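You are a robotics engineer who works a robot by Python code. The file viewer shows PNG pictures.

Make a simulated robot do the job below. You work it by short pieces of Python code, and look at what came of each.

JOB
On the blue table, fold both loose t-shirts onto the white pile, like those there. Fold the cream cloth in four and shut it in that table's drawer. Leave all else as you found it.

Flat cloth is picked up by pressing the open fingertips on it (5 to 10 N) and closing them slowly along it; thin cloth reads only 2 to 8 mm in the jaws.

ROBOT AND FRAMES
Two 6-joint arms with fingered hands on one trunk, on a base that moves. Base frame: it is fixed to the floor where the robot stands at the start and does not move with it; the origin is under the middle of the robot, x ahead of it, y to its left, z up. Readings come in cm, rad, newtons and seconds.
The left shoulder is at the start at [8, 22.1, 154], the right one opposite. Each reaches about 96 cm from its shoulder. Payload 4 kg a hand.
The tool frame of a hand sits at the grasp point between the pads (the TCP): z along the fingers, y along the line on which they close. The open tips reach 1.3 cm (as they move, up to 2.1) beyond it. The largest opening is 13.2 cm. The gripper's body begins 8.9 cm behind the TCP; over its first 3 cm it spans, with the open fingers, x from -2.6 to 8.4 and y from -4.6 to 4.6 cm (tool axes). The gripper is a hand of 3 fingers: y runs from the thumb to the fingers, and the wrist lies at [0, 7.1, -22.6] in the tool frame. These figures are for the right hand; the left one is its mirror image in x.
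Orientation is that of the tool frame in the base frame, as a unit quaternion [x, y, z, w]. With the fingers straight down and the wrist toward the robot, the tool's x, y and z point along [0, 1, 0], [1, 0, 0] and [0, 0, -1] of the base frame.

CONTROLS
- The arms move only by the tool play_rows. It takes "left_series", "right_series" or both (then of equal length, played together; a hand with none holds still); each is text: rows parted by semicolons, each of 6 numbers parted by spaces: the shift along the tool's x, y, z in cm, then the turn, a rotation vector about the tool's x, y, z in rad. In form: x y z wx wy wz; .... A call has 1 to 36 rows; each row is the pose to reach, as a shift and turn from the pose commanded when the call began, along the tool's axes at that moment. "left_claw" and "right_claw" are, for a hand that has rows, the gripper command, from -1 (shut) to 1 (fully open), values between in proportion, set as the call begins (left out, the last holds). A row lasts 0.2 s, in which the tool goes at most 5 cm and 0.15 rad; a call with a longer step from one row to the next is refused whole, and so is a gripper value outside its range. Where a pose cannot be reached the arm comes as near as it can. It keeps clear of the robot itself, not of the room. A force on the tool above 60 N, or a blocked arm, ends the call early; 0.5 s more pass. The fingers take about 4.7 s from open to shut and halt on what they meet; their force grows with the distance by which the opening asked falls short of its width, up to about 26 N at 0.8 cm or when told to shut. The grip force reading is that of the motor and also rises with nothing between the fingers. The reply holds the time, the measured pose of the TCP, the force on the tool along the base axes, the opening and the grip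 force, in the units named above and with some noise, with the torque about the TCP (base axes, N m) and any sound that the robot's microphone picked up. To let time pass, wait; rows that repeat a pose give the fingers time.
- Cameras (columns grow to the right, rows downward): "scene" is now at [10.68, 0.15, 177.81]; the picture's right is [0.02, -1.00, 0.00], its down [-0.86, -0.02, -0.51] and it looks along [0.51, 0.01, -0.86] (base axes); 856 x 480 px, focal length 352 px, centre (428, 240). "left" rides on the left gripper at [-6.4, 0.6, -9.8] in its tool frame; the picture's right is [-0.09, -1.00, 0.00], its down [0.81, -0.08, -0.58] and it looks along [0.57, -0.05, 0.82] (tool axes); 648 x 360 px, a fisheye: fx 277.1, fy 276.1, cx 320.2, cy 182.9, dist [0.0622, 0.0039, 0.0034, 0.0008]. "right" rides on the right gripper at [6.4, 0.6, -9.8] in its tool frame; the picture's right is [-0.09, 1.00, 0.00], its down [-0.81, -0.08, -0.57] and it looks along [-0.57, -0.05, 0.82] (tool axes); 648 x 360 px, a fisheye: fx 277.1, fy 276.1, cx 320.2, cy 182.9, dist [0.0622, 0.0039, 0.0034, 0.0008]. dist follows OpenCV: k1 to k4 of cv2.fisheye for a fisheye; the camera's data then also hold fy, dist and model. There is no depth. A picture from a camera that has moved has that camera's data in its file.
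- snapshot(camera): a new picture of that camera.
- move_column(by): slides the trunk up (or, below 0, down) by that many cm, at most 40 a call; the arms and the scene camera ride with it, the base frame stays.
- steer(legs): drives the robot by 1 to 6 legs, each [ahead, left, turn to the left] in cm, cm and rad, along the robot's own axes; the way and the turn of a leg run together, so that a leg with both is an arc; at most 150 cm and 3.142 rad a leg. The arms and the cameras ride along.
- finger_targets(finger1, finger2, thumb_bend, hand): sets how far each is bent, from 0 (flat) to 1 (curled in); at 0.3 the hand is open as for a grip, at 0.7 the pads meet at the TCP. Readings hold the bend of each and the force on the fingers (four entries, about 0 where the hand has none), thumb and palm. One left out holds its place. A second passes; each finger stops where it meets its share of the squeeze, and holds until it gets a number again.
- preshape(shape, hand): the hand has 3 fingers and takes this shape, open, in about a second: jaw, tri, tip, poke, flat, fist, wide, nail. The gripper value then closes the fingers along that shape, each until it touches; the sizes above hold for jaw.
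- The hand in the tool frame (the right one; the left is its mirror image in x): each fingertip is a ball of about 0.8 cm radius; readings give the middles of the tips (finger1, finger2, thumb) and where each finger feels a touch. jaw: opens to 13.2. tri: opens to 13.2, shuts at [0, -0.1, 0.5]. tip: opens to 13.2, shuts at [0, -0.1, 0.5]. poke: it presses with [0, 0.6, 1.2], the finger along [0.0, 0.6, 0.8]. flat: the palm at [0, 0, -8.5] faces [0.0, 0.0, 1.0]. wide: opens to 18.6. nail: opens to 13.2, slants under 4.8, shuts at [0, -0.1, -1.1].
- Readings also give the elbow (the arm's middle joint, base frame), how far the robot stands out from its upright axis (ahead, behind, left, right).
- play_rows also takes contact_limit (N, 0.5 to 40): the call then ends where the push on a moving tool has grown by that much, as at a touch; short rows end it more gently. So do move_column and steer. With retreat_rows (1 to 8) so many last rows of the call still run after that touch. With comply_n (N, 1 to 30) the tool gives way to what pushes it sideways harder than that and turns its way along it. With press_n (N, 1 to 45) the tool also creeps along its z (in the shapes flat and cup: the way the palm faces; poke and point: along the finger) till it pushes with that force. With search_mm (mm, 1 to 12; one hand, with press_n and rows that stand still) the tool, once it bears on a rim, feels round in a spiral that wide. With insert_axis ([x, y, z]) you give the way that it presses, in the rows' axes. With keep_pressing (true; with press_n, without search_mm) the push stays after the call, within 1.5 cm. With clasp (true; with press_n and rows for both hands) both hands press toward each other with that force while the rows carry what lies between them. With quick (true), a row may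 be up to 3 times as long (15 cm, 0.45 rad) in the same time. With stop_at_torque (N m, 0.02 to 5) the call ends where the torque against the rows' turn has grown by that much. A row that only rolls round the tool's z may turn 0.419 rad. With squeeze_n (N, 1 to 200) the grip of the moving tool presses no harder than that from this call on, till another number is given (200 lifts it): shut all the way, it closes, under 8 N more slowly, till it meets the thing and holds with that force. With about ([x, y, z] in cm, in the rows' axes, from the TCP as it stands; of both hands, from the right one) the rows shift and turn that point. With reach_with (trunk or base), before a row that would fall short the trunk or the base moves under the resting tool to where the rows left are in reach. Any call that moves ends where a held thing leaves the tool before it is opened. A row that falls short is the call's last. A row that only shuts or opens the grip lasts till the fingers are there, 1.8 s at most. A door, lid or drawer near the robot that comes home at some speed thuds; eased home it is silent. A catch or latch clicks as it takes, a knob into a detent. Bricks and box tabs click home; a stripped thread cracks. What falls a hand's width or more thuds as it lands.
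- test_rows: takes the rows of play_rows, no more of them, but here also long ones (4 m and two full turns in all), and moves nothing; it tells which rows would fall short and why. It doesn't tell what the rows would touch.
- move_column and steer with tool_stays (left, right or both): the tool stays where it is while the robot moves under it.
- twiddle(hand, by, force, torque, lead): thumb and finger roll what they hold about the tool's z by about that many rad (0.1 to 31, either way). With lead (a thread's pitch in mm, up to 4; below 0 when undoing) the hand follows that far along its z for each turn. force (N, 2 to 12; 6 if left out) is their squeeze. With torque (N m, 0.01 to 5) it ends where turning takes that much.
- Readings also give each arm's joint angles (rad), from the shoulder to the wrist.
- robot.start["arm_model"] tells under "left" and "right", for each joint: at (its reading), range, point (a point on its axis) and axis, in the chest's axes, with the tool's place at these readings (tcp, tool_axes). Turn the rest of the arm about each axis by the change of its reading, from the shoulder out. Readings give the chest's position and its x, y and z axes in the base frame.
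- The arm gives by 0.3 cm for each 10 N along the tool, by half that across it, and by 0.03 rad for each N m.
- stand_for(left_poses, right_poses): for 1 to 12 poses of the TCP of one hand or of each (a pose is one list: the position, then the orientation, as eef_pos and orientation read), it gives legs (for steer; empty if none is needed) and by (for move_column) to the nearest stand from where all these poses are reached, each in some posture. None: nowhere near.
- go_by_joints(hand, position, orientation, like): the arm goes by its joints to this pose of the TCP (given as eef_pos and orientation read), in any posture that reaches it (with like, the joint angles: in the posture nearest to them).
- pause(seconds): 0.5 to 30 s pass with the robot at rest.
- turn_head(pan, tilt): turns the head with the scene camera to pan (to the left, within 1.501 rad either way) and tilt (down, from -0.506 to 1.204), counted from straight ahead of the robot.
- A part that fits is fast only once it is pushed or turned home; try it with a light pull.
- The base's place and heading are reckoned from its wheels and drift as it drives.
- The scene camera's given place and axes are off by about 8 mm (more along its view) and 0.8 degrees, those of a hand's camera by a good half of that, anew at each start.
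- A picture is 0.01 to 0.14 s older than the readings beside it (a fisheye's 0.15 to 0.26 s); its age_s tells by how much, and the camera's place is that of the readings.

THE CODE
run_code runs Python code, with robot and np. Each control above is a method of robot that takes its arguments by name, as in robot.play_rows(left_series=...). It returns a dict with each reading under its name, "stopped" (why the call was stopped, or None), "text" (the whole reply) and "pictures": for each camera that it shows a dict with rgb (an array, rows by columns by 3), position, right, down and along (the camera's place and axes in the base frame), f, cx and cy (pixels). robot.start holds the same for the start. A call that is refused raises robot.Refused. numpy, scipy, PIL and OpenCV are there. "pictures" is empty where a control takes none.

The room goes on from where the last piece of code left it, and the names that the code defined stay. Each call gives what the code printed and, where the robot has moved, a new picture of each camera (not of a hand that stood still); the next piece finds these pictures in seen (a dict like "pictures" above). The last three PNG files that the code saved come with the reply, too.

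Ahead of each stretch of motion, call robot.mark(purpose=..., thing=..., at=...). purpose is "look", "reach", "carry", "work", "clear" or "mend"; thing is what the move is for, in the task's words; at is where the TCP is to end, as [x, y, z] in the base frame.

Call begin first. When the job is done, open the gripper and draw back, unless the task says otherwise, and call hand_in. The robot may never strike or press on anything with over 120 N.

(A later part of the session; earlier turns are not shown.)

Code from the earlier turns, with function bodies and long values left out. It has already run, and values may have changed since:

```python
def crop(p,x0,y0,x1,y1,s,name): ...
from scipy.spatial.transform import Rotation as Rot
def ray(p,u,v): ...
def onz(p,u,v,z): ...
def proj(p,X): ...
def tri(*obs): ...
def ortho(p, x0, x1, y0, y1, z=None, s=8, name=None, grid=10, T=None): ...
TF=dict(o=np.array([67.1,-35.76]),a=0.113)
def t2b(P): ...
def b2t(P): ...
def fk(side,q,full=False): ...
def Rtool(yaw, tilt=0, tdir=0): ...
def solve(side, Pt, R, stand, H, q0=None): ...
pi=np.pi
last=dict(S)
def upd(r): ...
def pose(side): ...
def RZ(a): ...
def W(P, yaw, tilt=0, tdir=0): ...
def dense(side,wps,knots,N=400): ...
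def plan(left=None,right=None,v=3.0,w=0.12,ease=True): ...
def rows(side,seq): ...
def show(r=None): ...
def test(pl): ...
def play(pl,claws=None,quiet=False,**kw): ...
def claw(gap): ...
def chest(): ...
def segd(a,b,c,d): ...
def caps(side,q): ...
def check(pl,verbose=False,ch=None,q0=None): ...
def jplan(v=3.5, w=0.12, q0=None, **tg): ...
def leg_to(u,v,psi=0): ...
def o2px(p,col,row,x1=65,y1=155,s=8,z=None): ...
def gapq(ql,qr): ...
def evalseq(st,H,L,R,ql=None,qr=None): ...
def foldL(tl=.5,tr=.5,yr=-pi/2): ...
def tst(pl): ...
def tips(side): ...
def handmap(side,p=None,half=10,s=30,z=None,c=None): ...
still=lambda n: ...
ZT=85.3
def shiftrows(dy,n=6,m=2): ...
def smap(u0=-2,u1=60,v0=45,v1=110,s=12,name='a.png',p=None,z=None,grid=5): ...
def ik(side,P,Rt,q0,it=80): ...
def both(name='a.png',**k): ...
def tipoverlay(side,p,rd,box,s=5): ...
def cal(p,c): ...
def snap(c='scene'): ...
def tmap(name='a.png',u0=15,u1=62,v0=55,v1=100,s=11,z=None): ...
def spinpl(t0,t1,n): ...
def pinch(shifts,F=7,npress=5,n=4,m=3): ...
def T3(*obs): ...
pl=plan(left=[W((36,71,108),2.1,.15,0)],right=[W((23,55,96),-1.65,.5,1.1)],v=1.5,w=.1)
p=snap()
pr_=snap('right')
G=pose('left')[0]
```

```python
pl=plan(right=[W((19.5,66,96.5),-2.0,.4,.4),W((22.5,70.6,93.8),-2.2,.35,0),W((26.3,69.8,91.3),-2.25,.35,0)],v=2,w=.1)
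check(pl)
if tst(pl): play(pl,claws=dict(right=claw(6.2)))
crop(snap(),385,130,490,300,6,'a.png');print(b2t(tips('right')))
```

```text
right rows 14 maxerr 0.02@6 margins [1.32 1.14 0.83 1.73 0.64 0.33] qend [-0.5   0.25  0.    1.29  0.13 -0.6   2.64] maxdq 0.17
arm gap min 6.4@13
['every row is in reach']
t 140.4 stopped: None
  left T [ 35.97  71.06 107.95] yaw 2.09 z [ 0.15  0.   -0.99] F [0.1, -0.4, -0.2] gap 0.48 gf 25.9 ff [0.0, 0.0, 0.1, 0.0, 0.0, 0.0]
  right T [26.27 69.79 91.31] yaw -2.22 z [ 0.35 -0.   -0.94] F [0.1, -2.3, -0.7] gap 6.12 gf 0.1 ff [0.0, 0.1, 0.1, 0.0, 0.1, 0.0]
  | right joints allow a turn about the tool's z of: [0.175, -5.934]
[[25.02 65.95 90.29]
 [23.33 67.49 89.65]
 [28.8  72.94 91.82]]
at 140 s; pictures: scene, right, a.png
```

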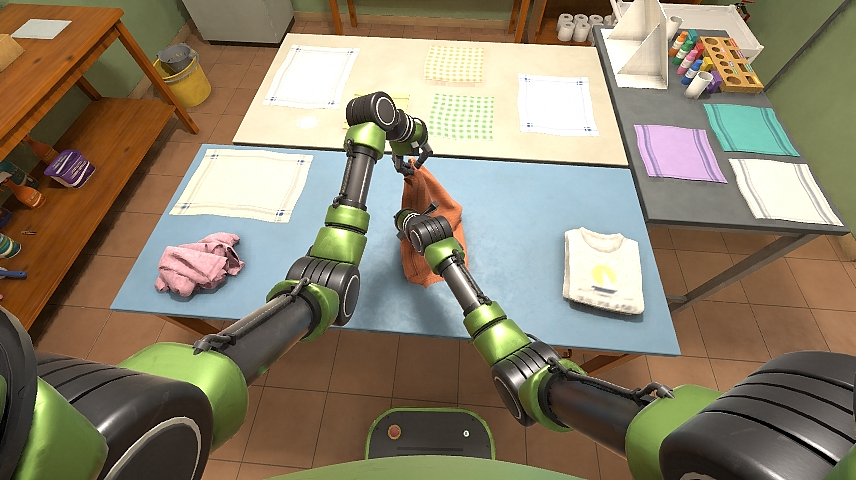

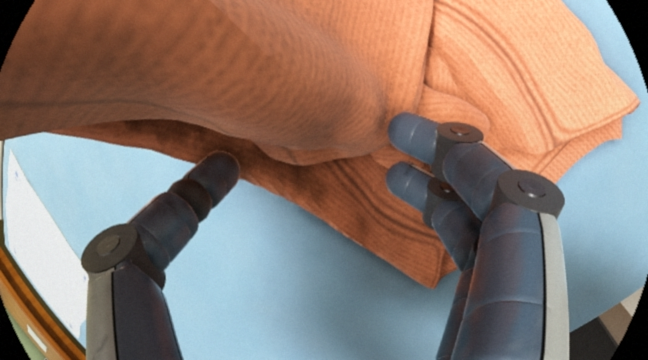

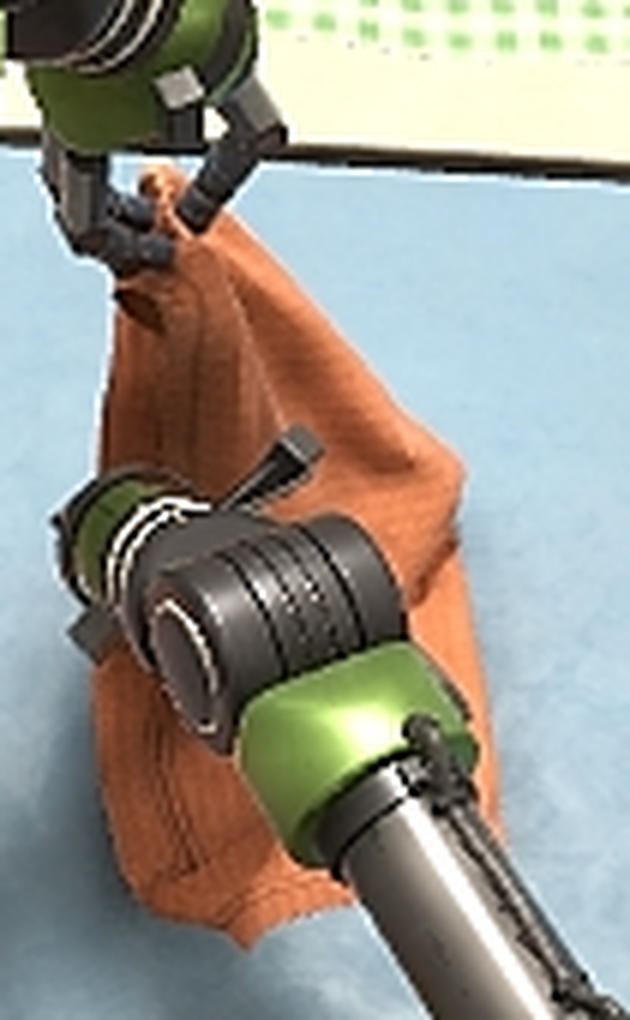

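```python
pr_=snap('right');print(proj(pr_,t2b([[26.5,71,90],[24.8,66.8,89],[26.3,69.8,91.3]])))
r=upd(robot.play_rows(right_series='0.7 0 0.2 0 0 0;1.5 0 0.5 0 0 0'))
r=upd(robot.play_rows(right_series=still(3),right_claw=-1));show(r)
```

```text
[[299.14 172.04]
 [392.69 140.49]
 [312.63 168.14]]
t 144.9 stopped: None
  left T [ 35.98  71.05 107.95] yaw 2.09 z [ 0.15  0.   -0.99] F [0.2, -0.6, -0.4] gap 0.48 gf 25.8 ff [0.0, 0.0, 0.1, 0.1, 0.0, 0.0]
  right T [27.48 68.92 91.23] yaw -2.22 z [ 0.35 -0.   -0.94] F [-1.4, -2.2, -0.1] gap 0.0 gf 25.8 ff [0.0, 0.0, 0.0, 0.0, 0.0, 0.0]
  | left_mean force: [0.2, -0.47, -0.42] | right_mean force: [-1.49, -1.87, -0.24] | right joints allow a turn about the tool's z of: [0.175, -5.934]
at 145 s; pictures: scene, right
```

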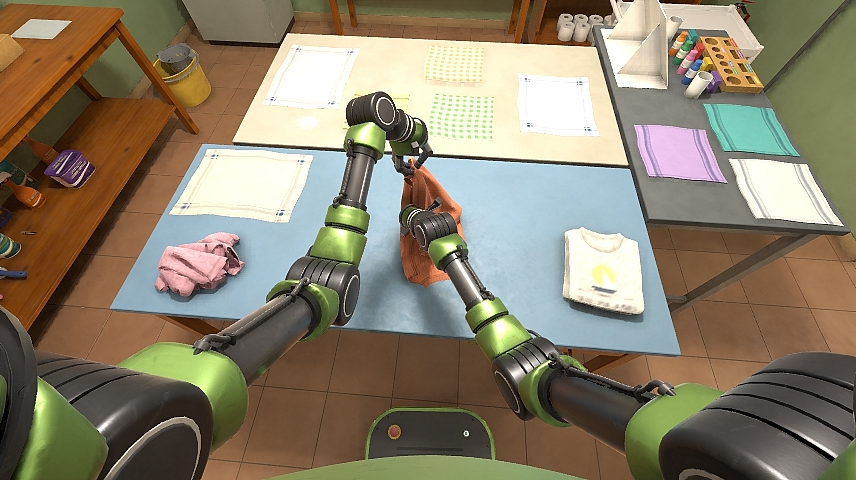

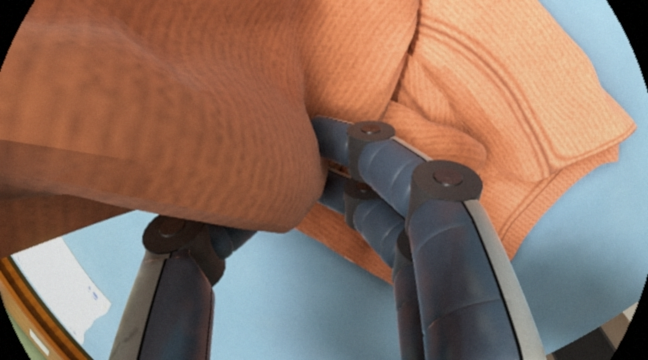

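```python
robot.mark(purpose='work',thing='orange t-shirt',at=list(t2b([19,56,89.5])))
pl=plan(left=[W((33,71,105),2.1,.15,0),W((28,71,101),2.2,.1,0)],right=[W((26,61,95),-1.9,.25,0),W((27,55,100),-1.7,.1,0)],v=2,w=.1)
check(pl)
if tst(pl): play(pl)
crop(snap(),375,150,500,300,6,'a.png')
```

```text
left rows 11 maxerr 0.02@6 margins [1.68 1.5  1.06 2.32 0.67 0.71] qend [-0.19  0.35  0.    1.51  0.5  -1.28  2.29] maxdq 0.03
right rows 11 maxerr 0.01@10 margins [1.41 1.37 1.04 2.22 0.5  0.49] qend [-0.12  0.34  0.    1.5   0.64 -1.51  1.92] maxdq 0.13
arm gap min 6.0@3
['every row is in reach']
t 147.7 stopped: None
  left T [ 28.02  70.91 101.1 ] yaw 2.20 z [ 0.1  0.  -1. ] F [0.1, -0.5, 0.2] gap 0.48 gf 26.4 ff [0.0, 0.0, 0.0, 0.0, 0.0, 0.0]
  right T [27.06 54.93 99.91] yaw -1.70 z [ 0.1  0.  -1. ] F [0.1, 0.0, -0.4] gap 0.0 gf 26.0 ff [0.0, 0.1, 0.0, 0.0, 0.0, 0.0]
  | left joints allow a turn about the tool's z of: [1.396, -0.524] | right joints allow a turn about the tool's z of: [1.047, -0.873]
at 148 s; pictures: scene, right, left, a.png
```

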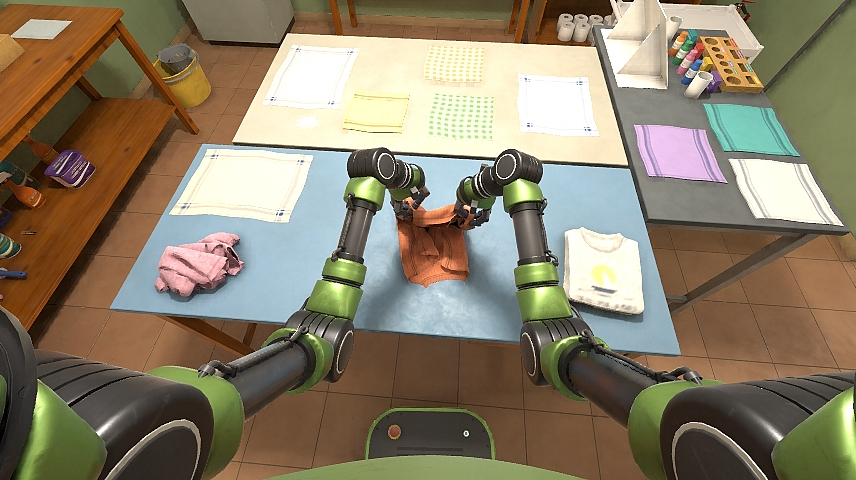

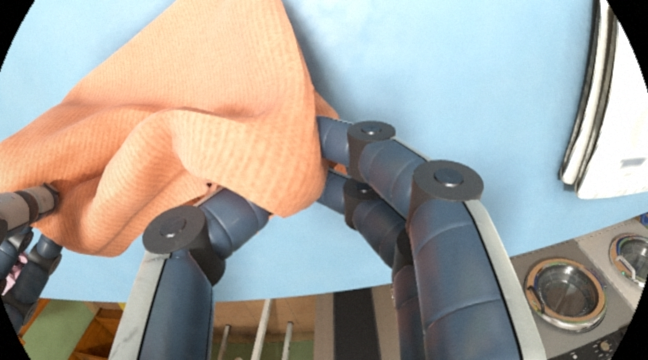

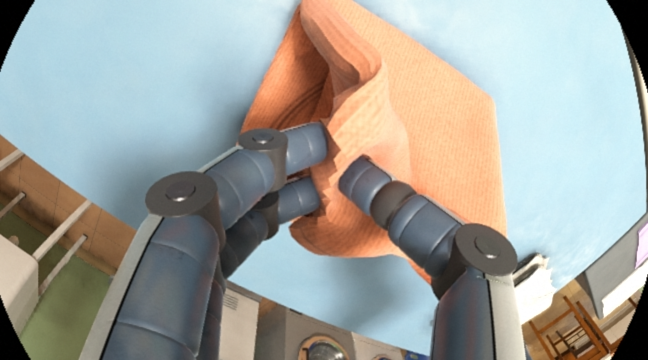

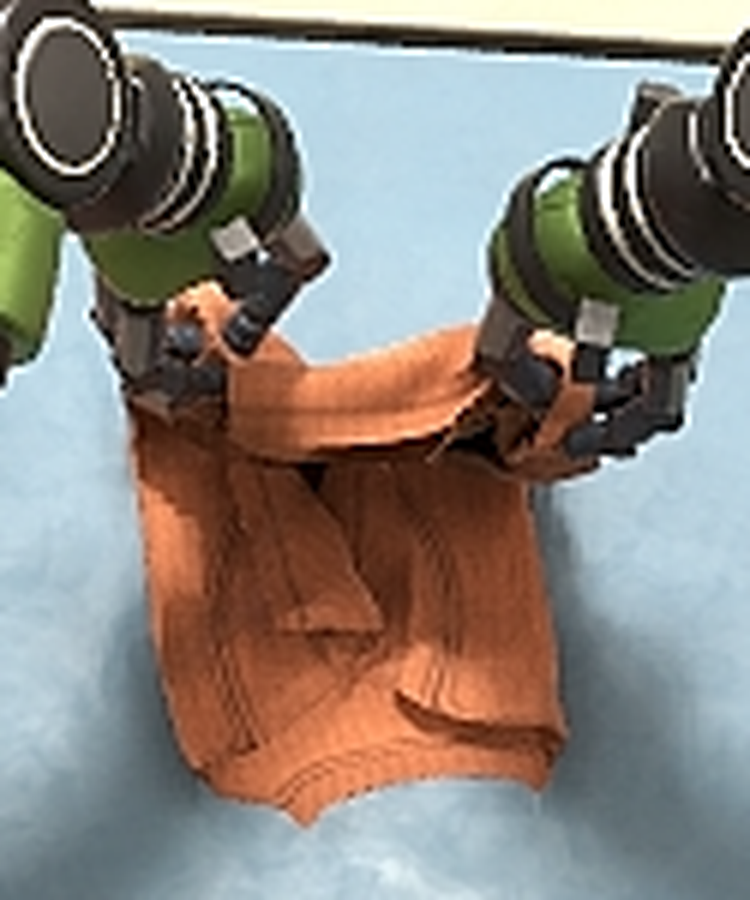

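```python
pl=plan(left=[W((22.5,70.5,95.5),2.45,.05,0),W((20,70,89),2.6)],right=[W((21.5,55.5,95),-1.6),W((19,55.5,89),-1.5)],v=1.8,w=.1)
check(pl)
if tst(pl): play(pl)
tmap(u0=5,u1=48,v0=45,v1=82,s=14,z=ZT+1.5)
```

```text
left rows 11 maxerr 0.01@0 margins [1.58 1.29 0.98 2.38 0.74 0.27] qend [-0.28  0.14  0.    1.46  0.26 -0.94  2.74] maxdq 0.06
right rows 11 maxerr 0.02@3 margins [1.72 1.36 1.05 2.17 0.46 1.09] qend [-0.14  0.21  0.    1.37  0.69 -1.49  1.68] maxdq 0.04
arm gap min 5.5@10
['every row is in reach']
t 150.8 stopped: None
  left T [19.99 70.   89.  ] yaw 2.60 z [ 0. -0. -1.] F [0.0, -0.4, 0.7] gap 0.46 gf 26.5 ff [0.0, 0.0, 0.1, 0.0, 0.0, 0.0]
  right T [19.05 55.52 89.04] yaw -1.50 z [-0.  0. -1.] F [0.3, 0.3, 0.4] gap 0.0 gf 26.4 ff [0.0, 0.0, 0.1, 0.0, 0.1, 0.0]
  | left joints allow a turn about the tool's z of: [2.269, -0.175] | right joints allow a turn about the tool's z of: [1.047, -1.047]
at 151 s; pictures: scene, right, left, a.png
```

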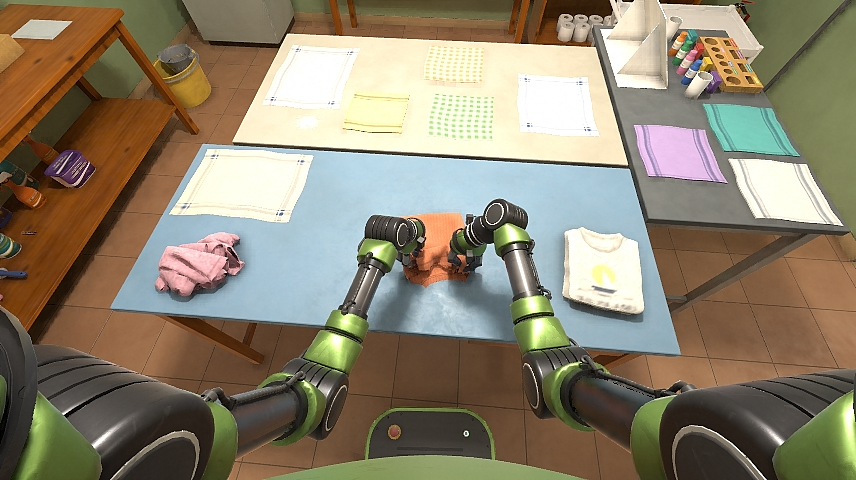

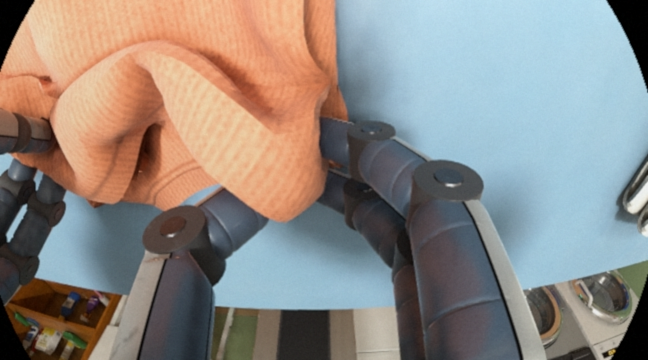

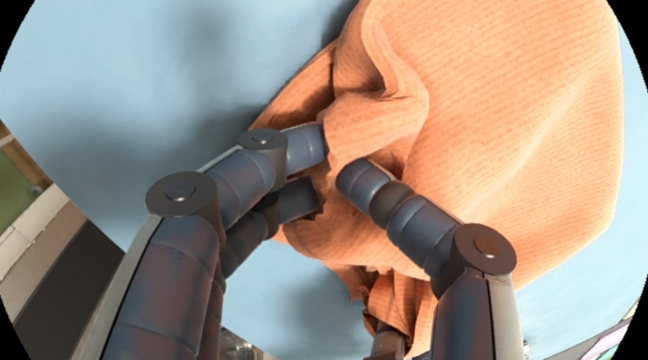

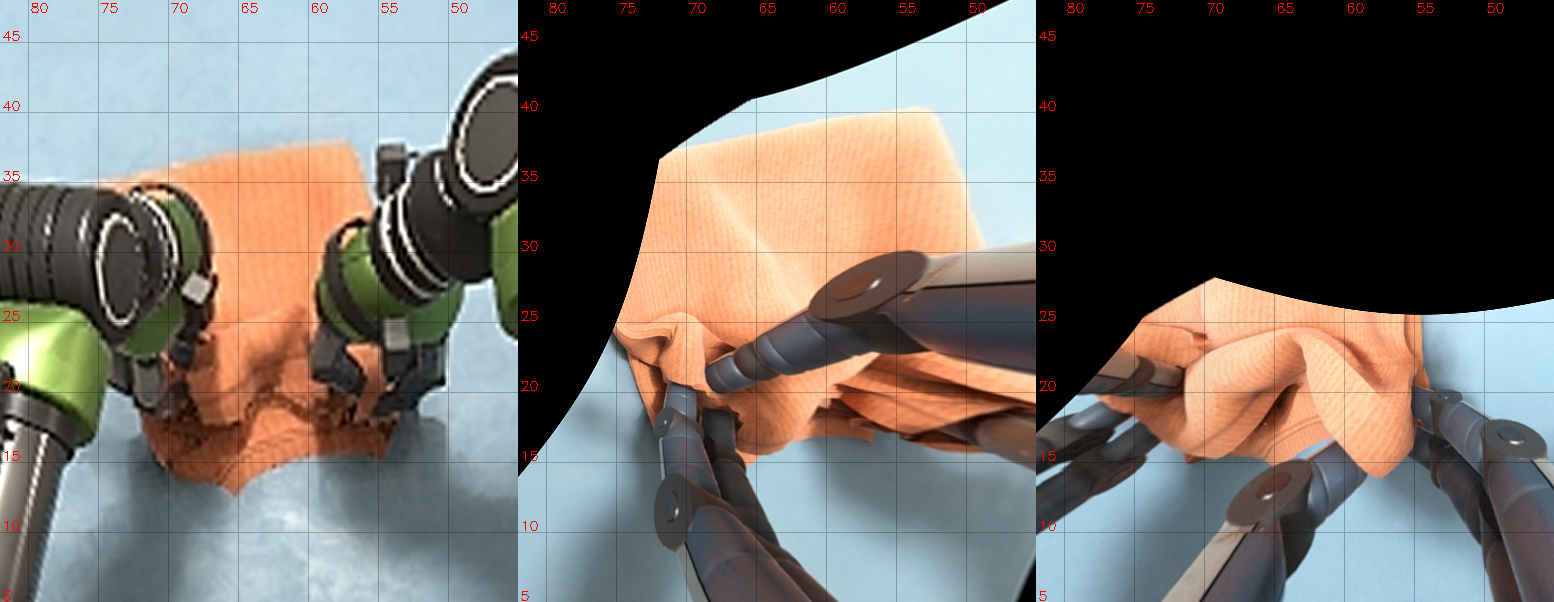

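```python
robot.mark(purpose='clear',thing='orange t-shirt',at=list(t2b([10,71,96])))
r=upd(robot.play_rows(left_series=still(1),right_series=still(1),left_claw=claw(4),right_claw=claw(3)))
pl=plan(left=[W((15,70.5,89),2.6),W((11,71,89.5),2.6),W((12,76,97),2.6)],right=[W((15,55,89),-1.55),W((11,54,89.5),-1.7),W((13,50,97),-2.3)],v=1.8,w=.12)
check(pl)
if tst(pl): play(pl)
tmap(u0=5,u1=48,v0=45,v1=82,s=14,z=ZT+1.5)
```

```text
left rows 14 maxerr 0.02@12 margins [1.56 1.05 0.62 2.56 0.78 0.22] qend [-0.16 -0.09  0.    1.95  0.3  -1.23  2.69] maxdq 0.05
right rows 14 maxerr 0.01@13 margins [1.71 1.04 0.61 2.17 0.52 0.52] qend [-0.11 -0.09  0.    1.96  0.43 -1.31  2.48] maxdq 0.10
arm gap min 5.6@0
['every row is in reach']
t 155.2 stopped: None
  left T [11.96 76.   96.95] yaw 2.60 z [ 0. -0. -1.] F [-0.3, -0.5, -0.2] gap 4.07 gf 0.0 ff [0.0, 0.1, 0.1, 0.1, 0.0, 0.0]
  right T [12.87 50.06 97.  ] yaw -2.30 z [ 0.    0.01 -1.  ] F [0.1, -0.1, -0.8] gap 3.08 gf 0.1 ff [0.0, 0.0, 0.0, 0.0, 0.0, 0.0]
  | left joints allow a turn about the tool's z of: [1.396, -0.175] | right joints allow a turn about the tool's z of: [0.349, -1.222]
at 155 s; pictures: scene, right, left, a.png
```

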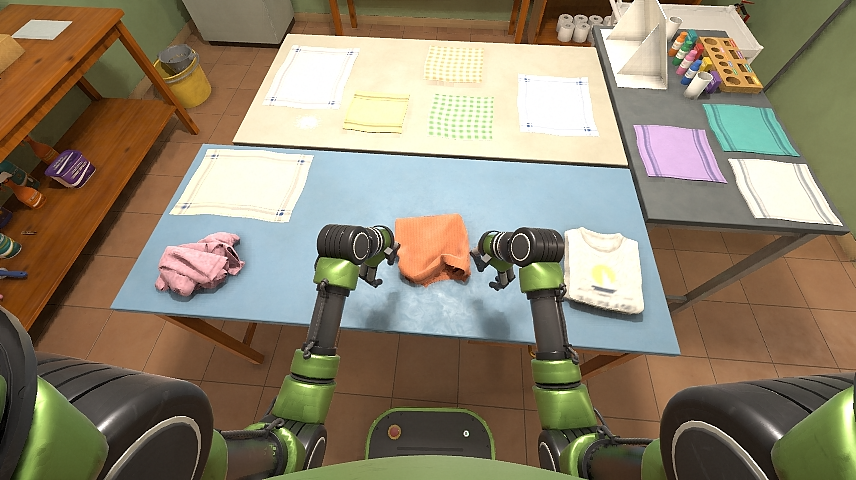

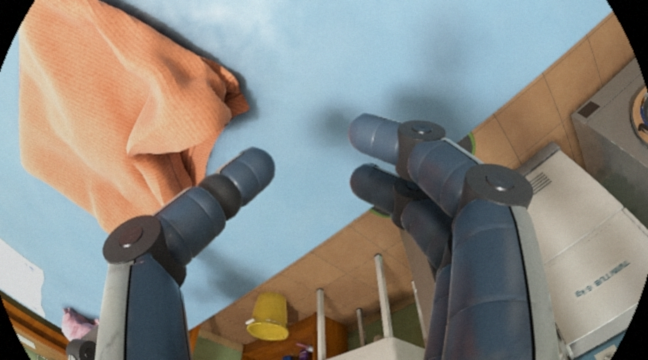

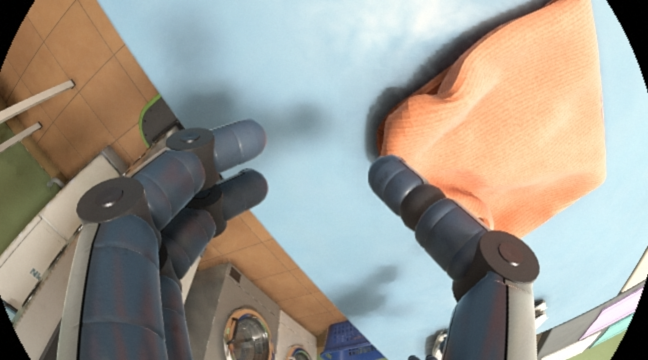

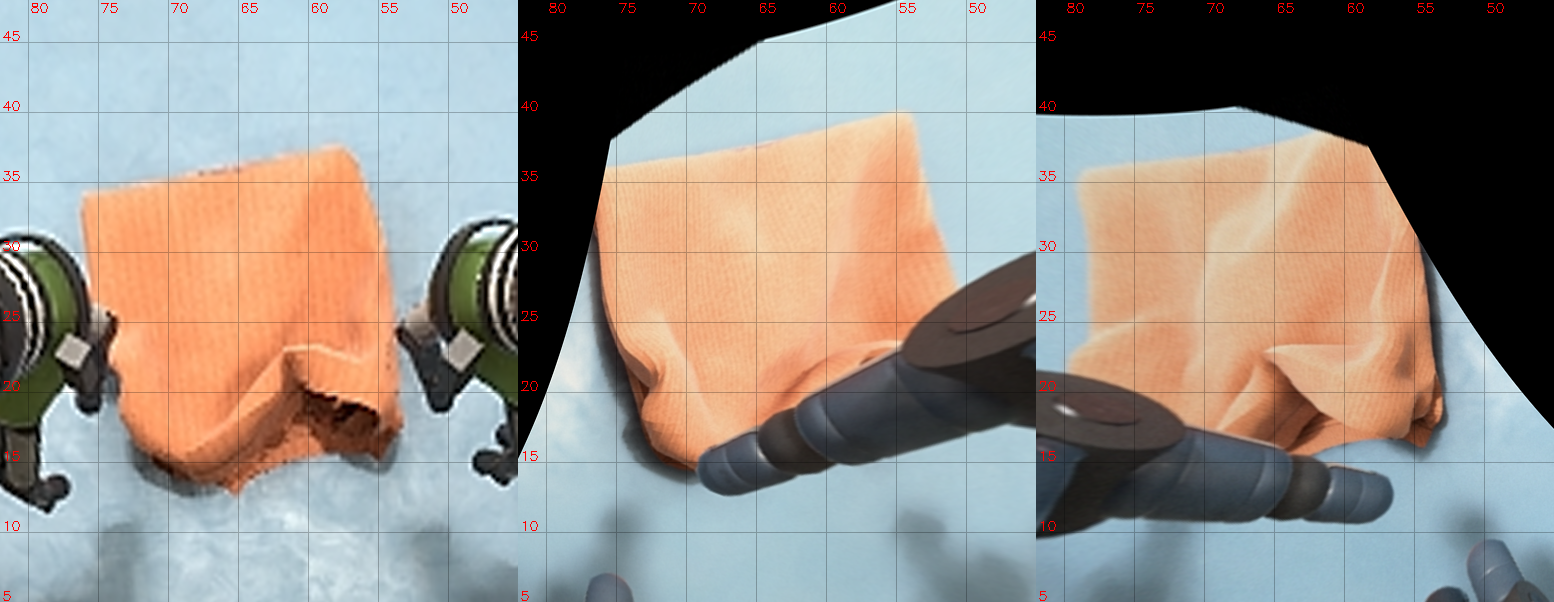

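```python
cs=b2t(chest()[0]);psi=last['robot x, y, heading'][2]-TF['a'];print(cs,psi)
for side,P,sg in (('left',(19.5,70,87.3),1),('right',(21,56.7,87.3),-1)):
    for tl in (-.2,0,.1,.2):
        best=None;q=np.array(last[side+'_joint angles'])
        for yw in np.arange(2.3,3.4,.04):
            q2,e=solve(side,P,Rtool(sg*yw,tl,-sg*pi/2),(cs[0],cs[1],psi),cs[2],q)
            if e<.05 and abs(q2[6])<2.97: best=(round(sg*yw,2),q2);q=q2
            else: break
        print(side,tl,best)
```

```text
[-34.6   60.42 150.99] 0.06699999999999999
left -0.2 (np.float64(2.66), array([-0.4 ,  0.16,  0.  ,  1.38, -0.06, -0.92,  2.95]))
left 0 (np.float64(2.74), array([-0.31,  0.13,  0.  ,  1.42,  0.14, -0.86,  2.93]))
left 0.1 (np.float64(2.78), array([-0.26,  0.11,  0.  ,  1.43,  0.24, -0.84,  2.91]))
left 0.2 (np.float64(2.86), array([-0.23,  0.1 ,  0.  ,  1.43,  0.32, -0.81,  2.96]))
right -0.2 (np.float64(-2.54), array([-0.36,  0.18,  0.  ,  1.36, -0.04, -0.94,  2.92]))
right 0 (np.float64(-2.66), array([-0.28,  0.13,  0.  ,  1.42,  0.11, -0.86,  2.96]))
right 0.1 (np.float64(-2.7), array([-0.24,  0.11,  0.  ,  1.43,  0.22, -0.82,  2.95]))
right 0.2 (np.float64(-2.74), array([-0.19,  0.09,  0.  ,  1.43,  0.33, -0.79,  2.92]))
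at 155 s; pictures: none, as the robot has not moved
```

```python
robot.mark(purpose='reach',thing='orange t-shirt',at=list(t2b([19.7,69.7,ZT+2])))
pl=plan(left=[W((19,70.5,93),2.76,.08,-pi/2),W((19.7,69.7,90.5),2.78,.08,-pi/2),W((19.7,69.7,ZT+2.5),2.78,.08,-pi/2)],right=[W((20,56,94),-2.66,.08,pi/2),W((20.9,57,91),-2.68,.08,pi/2),W((20.9,57,ZT+2.5),-2.68,.08,pi/2)],v=2,w=.1)
check(pl)
if tst(pl):
    play(pl,claws=dict(left=claw(6.5),right=claw(6.5)),quiet=True)
    r=upd(robot.play_rows(left_series=still(5),right_series=still(5),press_n=9));show(r)
    both(z=ZT+.8)
```

```text
left rows 11 maxerr 0.02@9 margins [1.59 1.09 0.64 2.57 0.79 0.04] qend [-0.28  0.12  0.    1.44  0.21 -0.86  2.94] maxdq 0.06
right rows 11 maxerr 0.01@10 margins [1.62 1.08 0.63 2.44 0.72 0.03] qend [-0.25  0.11  0.    1.45  0.2  -0.85  2.95] maxdq 0.10
arm gap min 5.3@8
['every row is in reach']
t 159.6 stopped: None
  left T [19.73 69.76 87.44] yaw 2.79 z [-0.01 -0.08 -1.  ] F [-0.7, 0.7, 6.4] gap 6.49 gf 0.1 ff [0.0, 0.0, 0.1, 0.0, 0.0, 0.1]
  right T [21.08 56.95 87.05] yaw -2.69 z [-0.    0.07 -1.  ] F [-0.4, -1.3, 7.7] gap 6.51 gf 0.1 ff [0.1, 0.1, 0.0, 0.0, 0.0, 0.0]
  | left_mean force: [-0.05, 0.6, 4.52] | right_mean force: [0.05, -0.77, 5.41] | left joints allow a turn about the tool's z of: [5.934, 0.0] | right joints allow a turn about the tool's z of: [0.0, -5.934]
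at 160 s; pictures: scene, right, left, a.png
```

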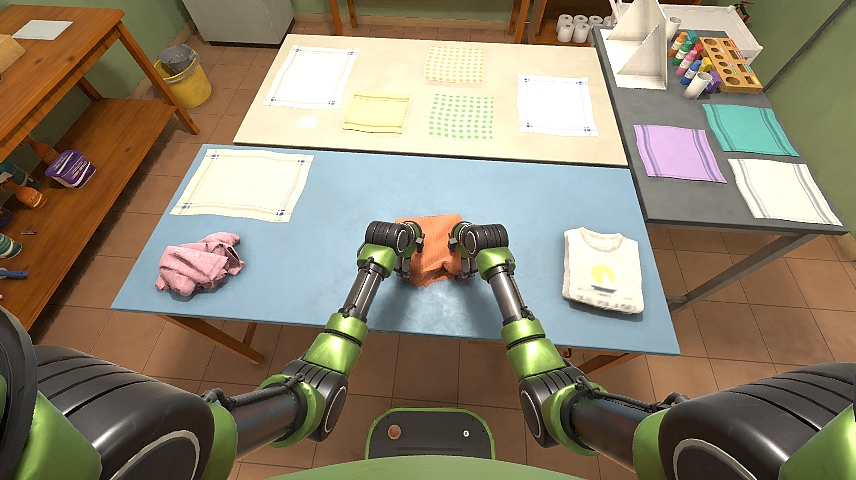

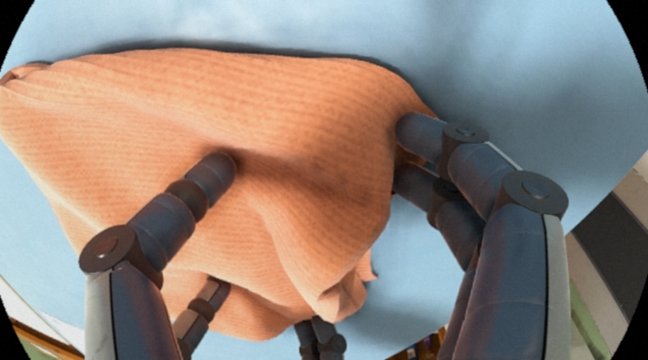

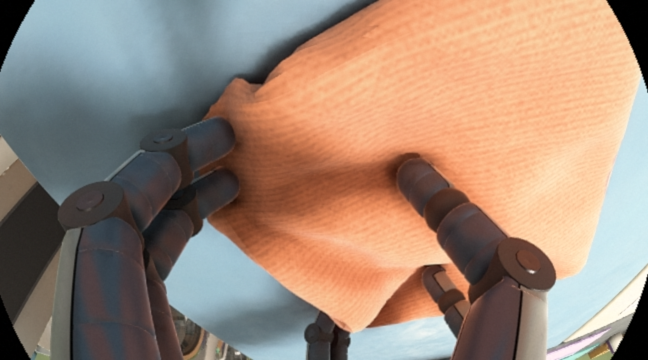

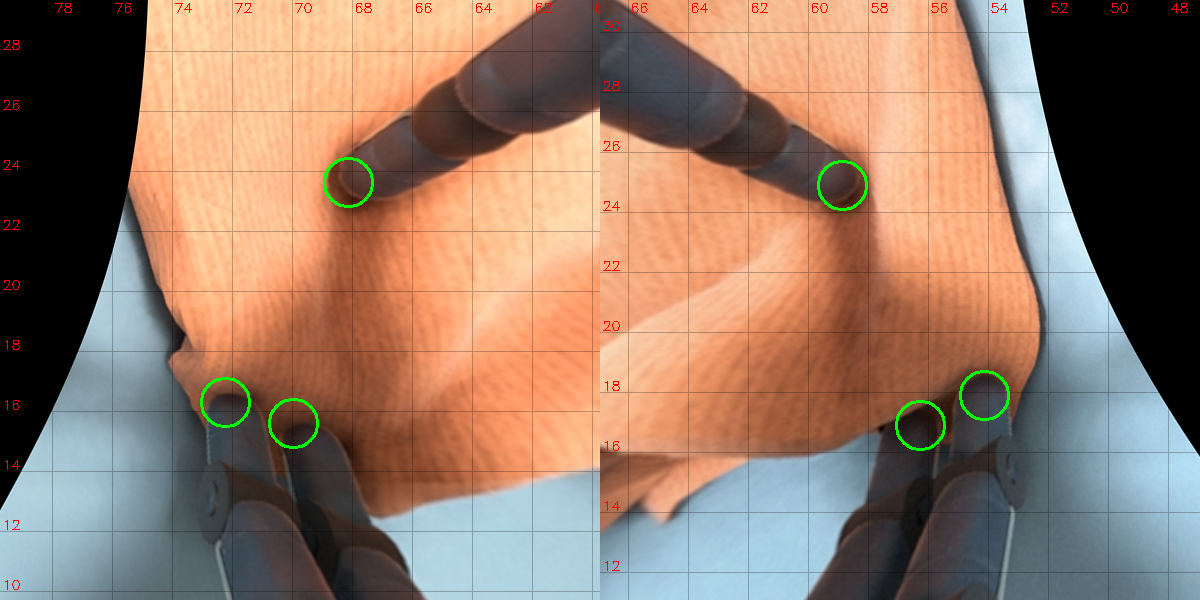

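```python
r=upd(robot.play_rows(left_series=still(2),right_series=still(2),press_n=10))
r=upd(robot.play_rows(left_series=still(8),right_series=still(8),left_claw=-1,right_claw=-1,press_n=10));show(r)
robot.mark(purpose='carry',thing='orange t-shirt',at=list(t2b([32,22,93])))
pl=plan(left=[W((20.3,70,92.5),2.78,.08,-pi/2)],right=[W((21.5,57,92.5),-2.68,.08,pi/2)],v=1.2)
play(pl)
crop(snap(),375,190,500,310,8,'a.png')
```

```text
t 165.2 stopped: None
  left T [19.82 69.58 87.06] yaw 2.79 z [-0.   -0.08 -1.  ] F [-1.5, -1.8, 10.6] gap 1.78 gf 25.9 ff [0.0, 0.0, 0.1, 0.0, 0.1, 0.0]
  right T [21.08 57.14 86.89] yaw -2.68 z [ 0.    0.08 -1.  ] F [-1.9, 2.2, 10.3] gap 2.05 gf 26.0 ff [0.0, 0.1, 0.0, 0.0, 0.0, 0.0]
  | left_mean force: [-0.37, -1.96, 8.39] | right_mean force: [-2.54, 2.17, 10.2] | left joints allow a turn about the tool's z of: [5.934, 0.0] | right joints allow a turn about the tool's z of: [0.0, -5.934]
t 167.0 stopped: None
  left T [20.12 70.01 91.93] yaw 2.79 z [-0.   -0.08 -1.  ] F [1.0, -3.2, -0.3] gap 1.67 gf 26.3 ff [0.1, 0.0, 0.0, 0.0, 0.1, 0.1]
  right T [21.42 56.97 91.9 ] yaw -2.68 z [-0.    0.08 -1.  ] F [-0.2, 3.5, -1.4] gap 1.76 gf 25.8 ff [0.0, 0.0, 0.0, 0.0, 0.1, 0.0]
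  | left joints allow a turn about the tool's z of: [2.094, 0.0] | right joints allow a turn about the tool's z of: [0.0, -2.094]
at 167 s; pictures: scene, right, left, a.png
```

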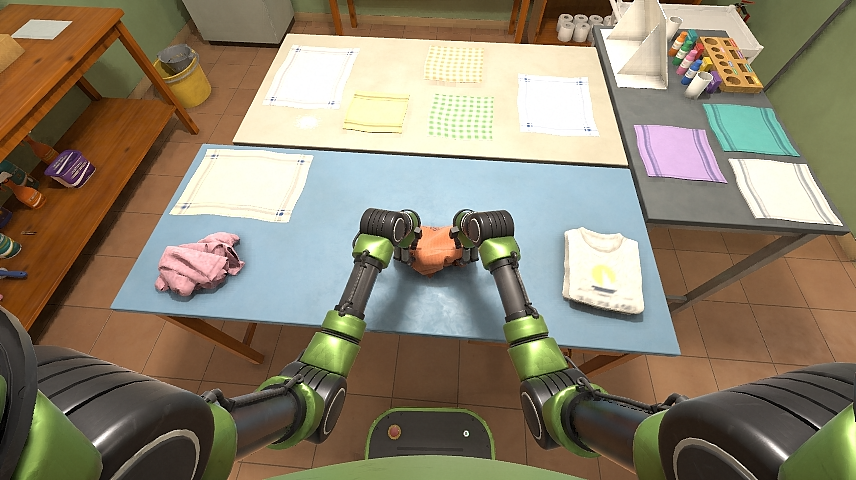

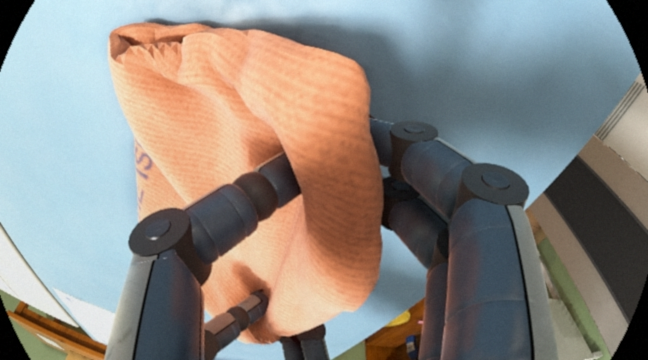

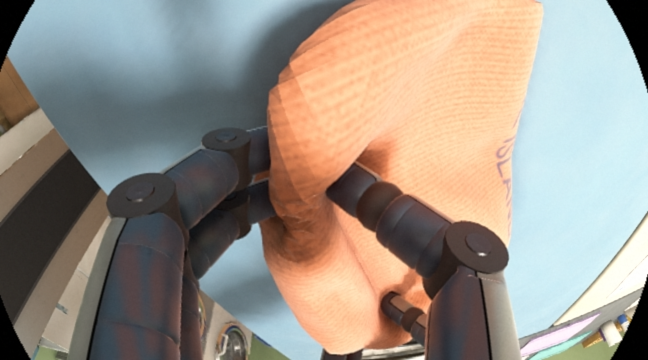

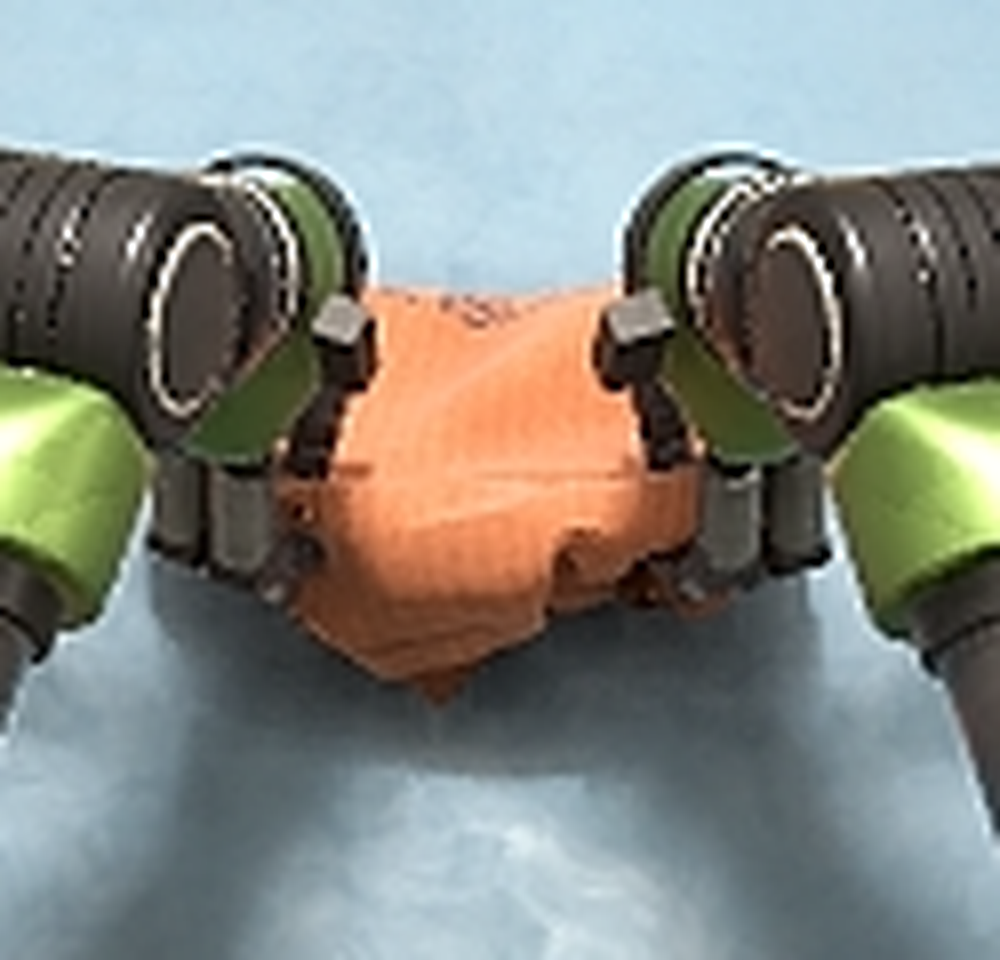

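```python
pl=plan(left=[W((23,69.9,99),2.76,.08,-pi/2),W((25,69.9,109),2.72,.08,-pi/2)],right=[W((23.8,57.4,99),-2.66,.08,pi/2),W((25.6,57.4,109),-2.64,.08,pi/2)],v=1.8)
check(pl)
if tst(pl): play(pl)
crop(snap(),375,160,500,290,8,'a.png')
```

```text
left rows 12 maxerr 0.01@10 margins [1.6  1.29 0.8  2.64 0.6  0.03] qend [-0.24  0.35  0.    1.76  0.22 -1.4   2.97] maxdq 0.04
right rows 12 maxerr 0.01@10 margins [1.62 1.28 0.77 2.66 0.6  0.01] qend [-0.22  0.32  0.    1.79  0.2  -1.4   2.99] maxdq 0.04
arm gap min 5.1@7
['every row is in reach']
t 170.1 stopped: None
  left T [ 25.03  69.93 109.05] yaw 2.72 z [ 0.   -0.08 -1.  ] F [0.2, -2.0, -0.2] gap 1.65 gf 25.9 ff [0.1, 0.1, 0.0, 0.1, 0.1, 0.0]
  right T [ 25.65  57.28 109.02] yaw -2.64 z [ 0.    0.08 -1.  ] F [-0.3, 2.1, -1.6] gap 1.76 gf 26.1 ff [0.0, 0.1, 0.0, 0.1, 0.0, 0.0]
  | left joints allow a turn about the tool's z of: [1.396, 0.0] | right joints allow a turn about the tool's z of: [0.0, -1.396]
at 171 s; pictures: scene, right, left, a.png
```

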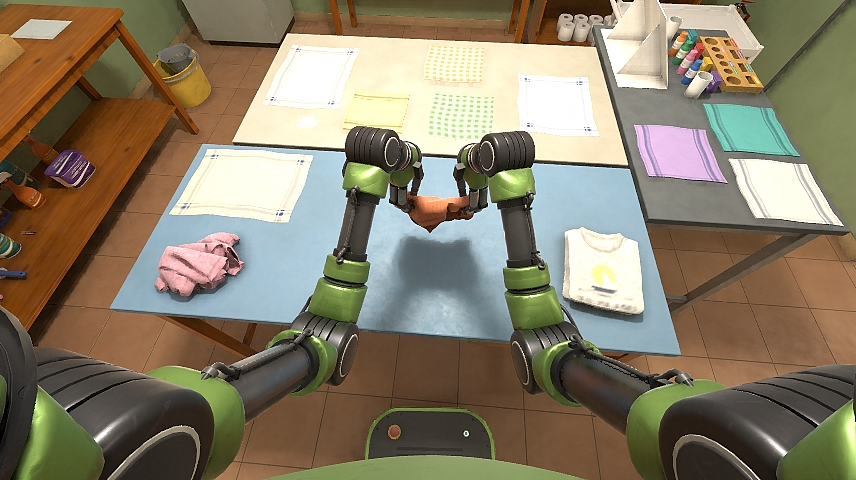

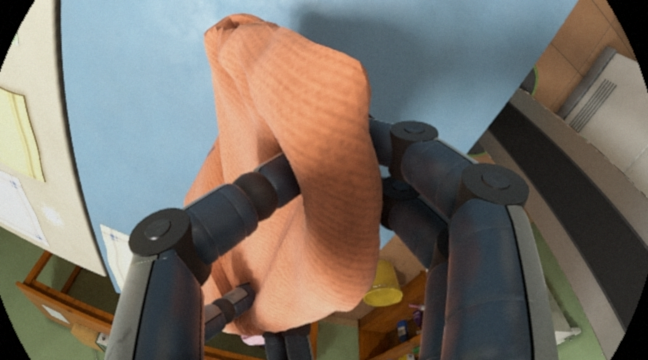

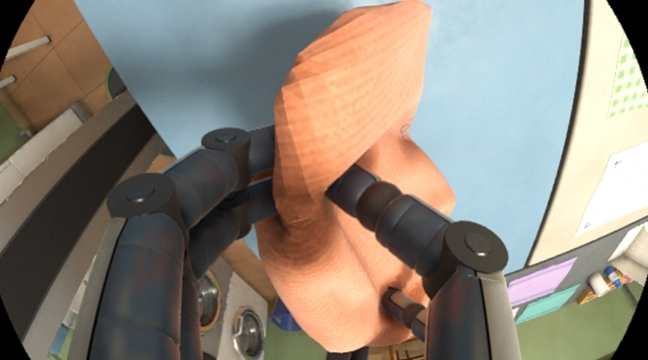

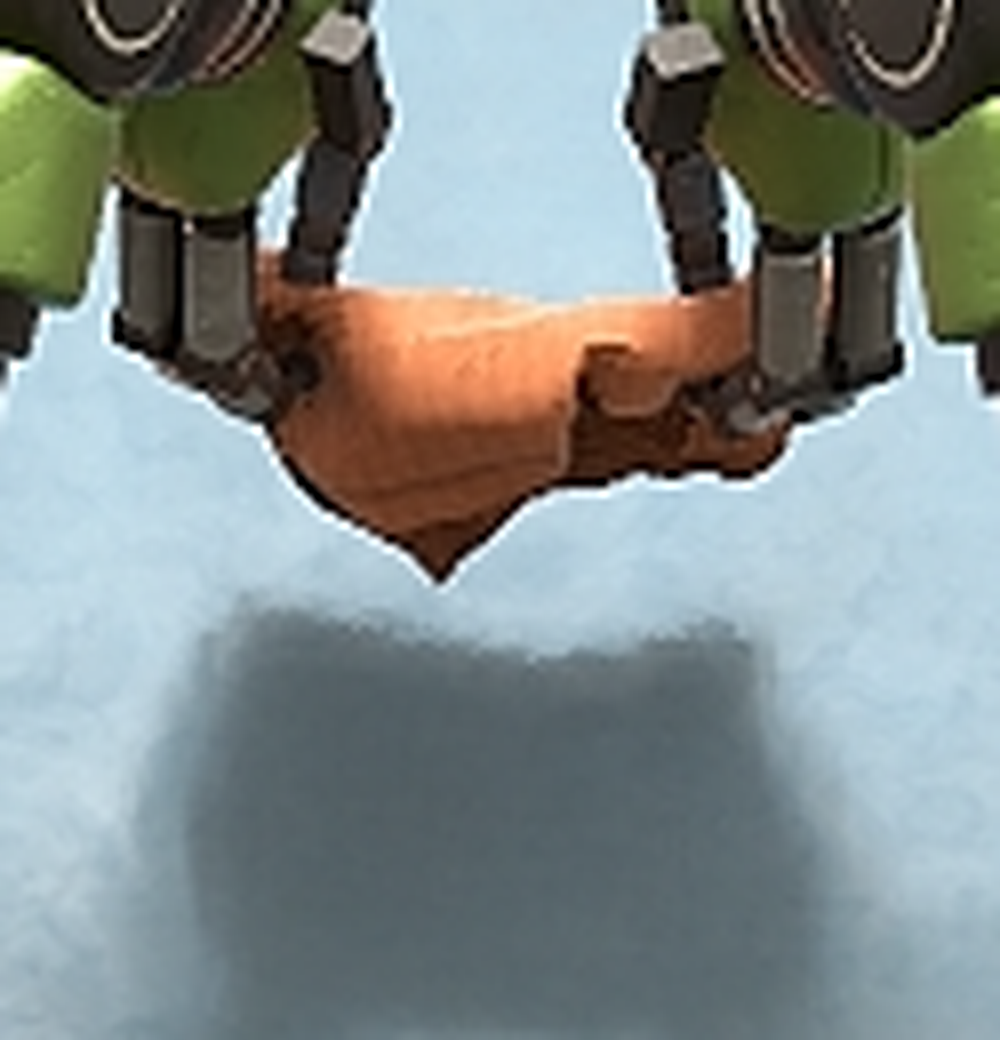

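```python
pl_=snap('left');pr_=snap('right');p=snap()
print('L corner',T3((pl_,428,5),(pr_,186,208)))
print('R corner',T3((pl_,455,200),(pr_,207,33)))
ortho(p,0,45,-2,40,s=20,T=t2b,z=89.3,grid=5,name='a.png');
```

```text
L corner (array([ 33.62,  73.47, 100.16]), array([0.07, 0.07]))
R corner (array([ 34.18,  56.1 , 100.48]), array([0.09, 0.09]))
at 171 s; pictures: a.png
```

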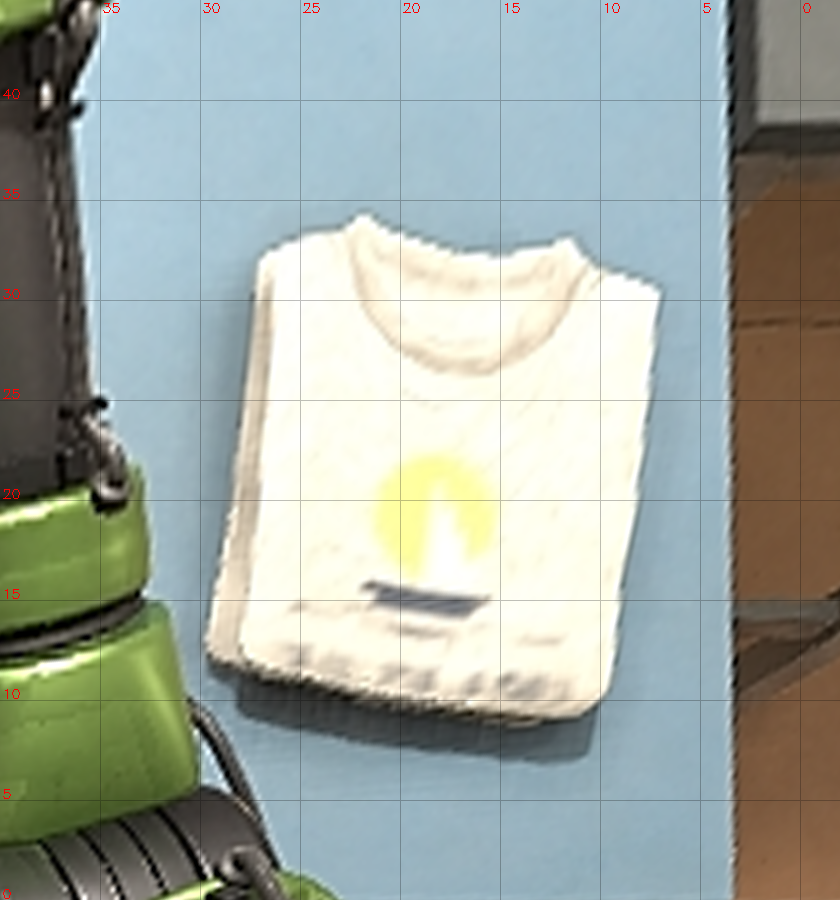

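```python
pa=-0.11;pc=np.array([21.5,17.8])
def PW(a,b,z,yaw,tilt,roll=0):
    # pose in the pile's frame: a along the pile, b to its left; tilt>0: fingers lean toward the robot
    P=np.r_[pc+RZ(pa)[:2,:2]@[a,b],z]
    R=RZ(pa)@Rot.from_rotvec([0,tilt,0]).as_matrix()@Rtool(yaw,abs(roll),-np.sign(yaw)*pi/2)
    return P,R
def PB(*a,**k):
    P,R=PW(*a,**k);return t2b(P),RZ(TF['a'])@R
print(PW(0,0,0,2.7,1.0)[1])
q0=np.array(last['left_joint angles'])
for D in (29,32,35,38):
  for H in (151,146,141,136):
    st=(-D,17.8+(21.5+D)*.11,pa);out=[]
    for a,z in ((-10,103),(-4,100),(2,93.5)):
        ok=[]
        q=q0
        for tl in np.arange(.2,1.5,.1):
            P,R=PW(a,6.3,z,2.68,tl,.08);q2,e=solve('left',P,R,st,H,q)
            if e<.1: ok.append(tl);q=q2
        out.append(round(max(ok),1) if ok else None)
    print(D,H,out)
```

```text
[[-0.33 -0.44 -0.84]
 [-0.87  0.48  0.09]
 [ 0.36  0.76 -0.54]]
29 151 [None, None, np.float64(0.9)]
29 146 [None, None, np.float64(0.2)]
29 141 [None, None, None]
29 136 [None, None, None]
32 151 [None, None, np.float64(0.8)]
32 146 [None, None, np.float64(0.9)]
32 141 [None, None, None]
32 136 [None, None, None]
35 151 [None, None, np.float64(0.7)]
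35 146 [None, None, np.float64(0.8)]
35 141 [None, None, np.float64(0.9)]
35 136 [None, None, None]
38 151 [None, np.float64(0.3), np.float64(0.5)]
38 146 [None, None, np.float64(0.7)]
38 141 [None, None, np.float64(0.7)]
38 136 [None, None, np.float64(0.2)]
at 171 s; pictures: none, as the robot has not moved
```

```python
for D in (29,34,39):
  for H in (151,144,137):
    st=(-D,17.8+(21.5+D)*.11,pa);out=[]
    for a,z in ((-10,102),(-4,99),(2,93.5)):
        res=[]
        for yw,ro in ((2.65,.08),(2.5,.08),(2.5,.3),(2.3,.08)):
            ok=[];q=q0
            for tl in np.arange(.0,1.5,.1):
                P,R=PW(a,6.3,z,yw,tl,ro);q2,e=solve('left',P,R,st,H,q)
                if e<.1: ok.append(tl);q=q2
            res.append(round(float(max(ok)),1) if ok else -1)
        out.append(res)
    print(D,H,out)
```

```text
29 151 [[-1, 0.4, 0.4, 1.0], [0.1, 1.2, 0.6, 1.2], [0.9, 0.9, 0.9, 0.8]]
29 144 [[-1, 0.2, 0.1, 0.6], [-1, 0.4, 0.3, 1.4], [0.3, 1.0, 1.1, 1.0]]
29 137 [[-1, 0.0, -1, 0.3], [-1, 0.2, 0.1, 0.5], [0.0, 1.2, 0.4, 1.2]]
34 151 [[-1, 1.4, 0.5, 1.3], [0.3, 1.0, 1.1, 1.0], [0.7, 0.7, 0.7, 0.6]]
34 144 [[-1, 0.3, 0.2, 0.7], [0.0, 1.2, 0.4, 1.2], [0.8, 0.8, 0.9, 0.8]]
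34 137 [[-1, 0.1, 0.0, 0.3], [-1, 0.3, 0.2, 0.7], [0.2, 1.0, 0.5, 0.9]]
39 151 [[0.1, 1.1, 0.6, 1.1], [0.9, 0.8, 0.9, 0.8], [0.5, 0.5, 0.5, 0.5]]
39 144 [[-1, 0.4, 0.3, 1.3], [0.2, 1.0, 1.1, 0.9], [0.6, 0.6, 0.7, 0.6]]
39 137 [[-1, 0.2, 0.0, 0.5], [0.0, 0.5, 0.3, 1.1], [0.8, 0.7, 0.8, 0.7]]
at 171 s; pictures: none, as the robot has not moved
```

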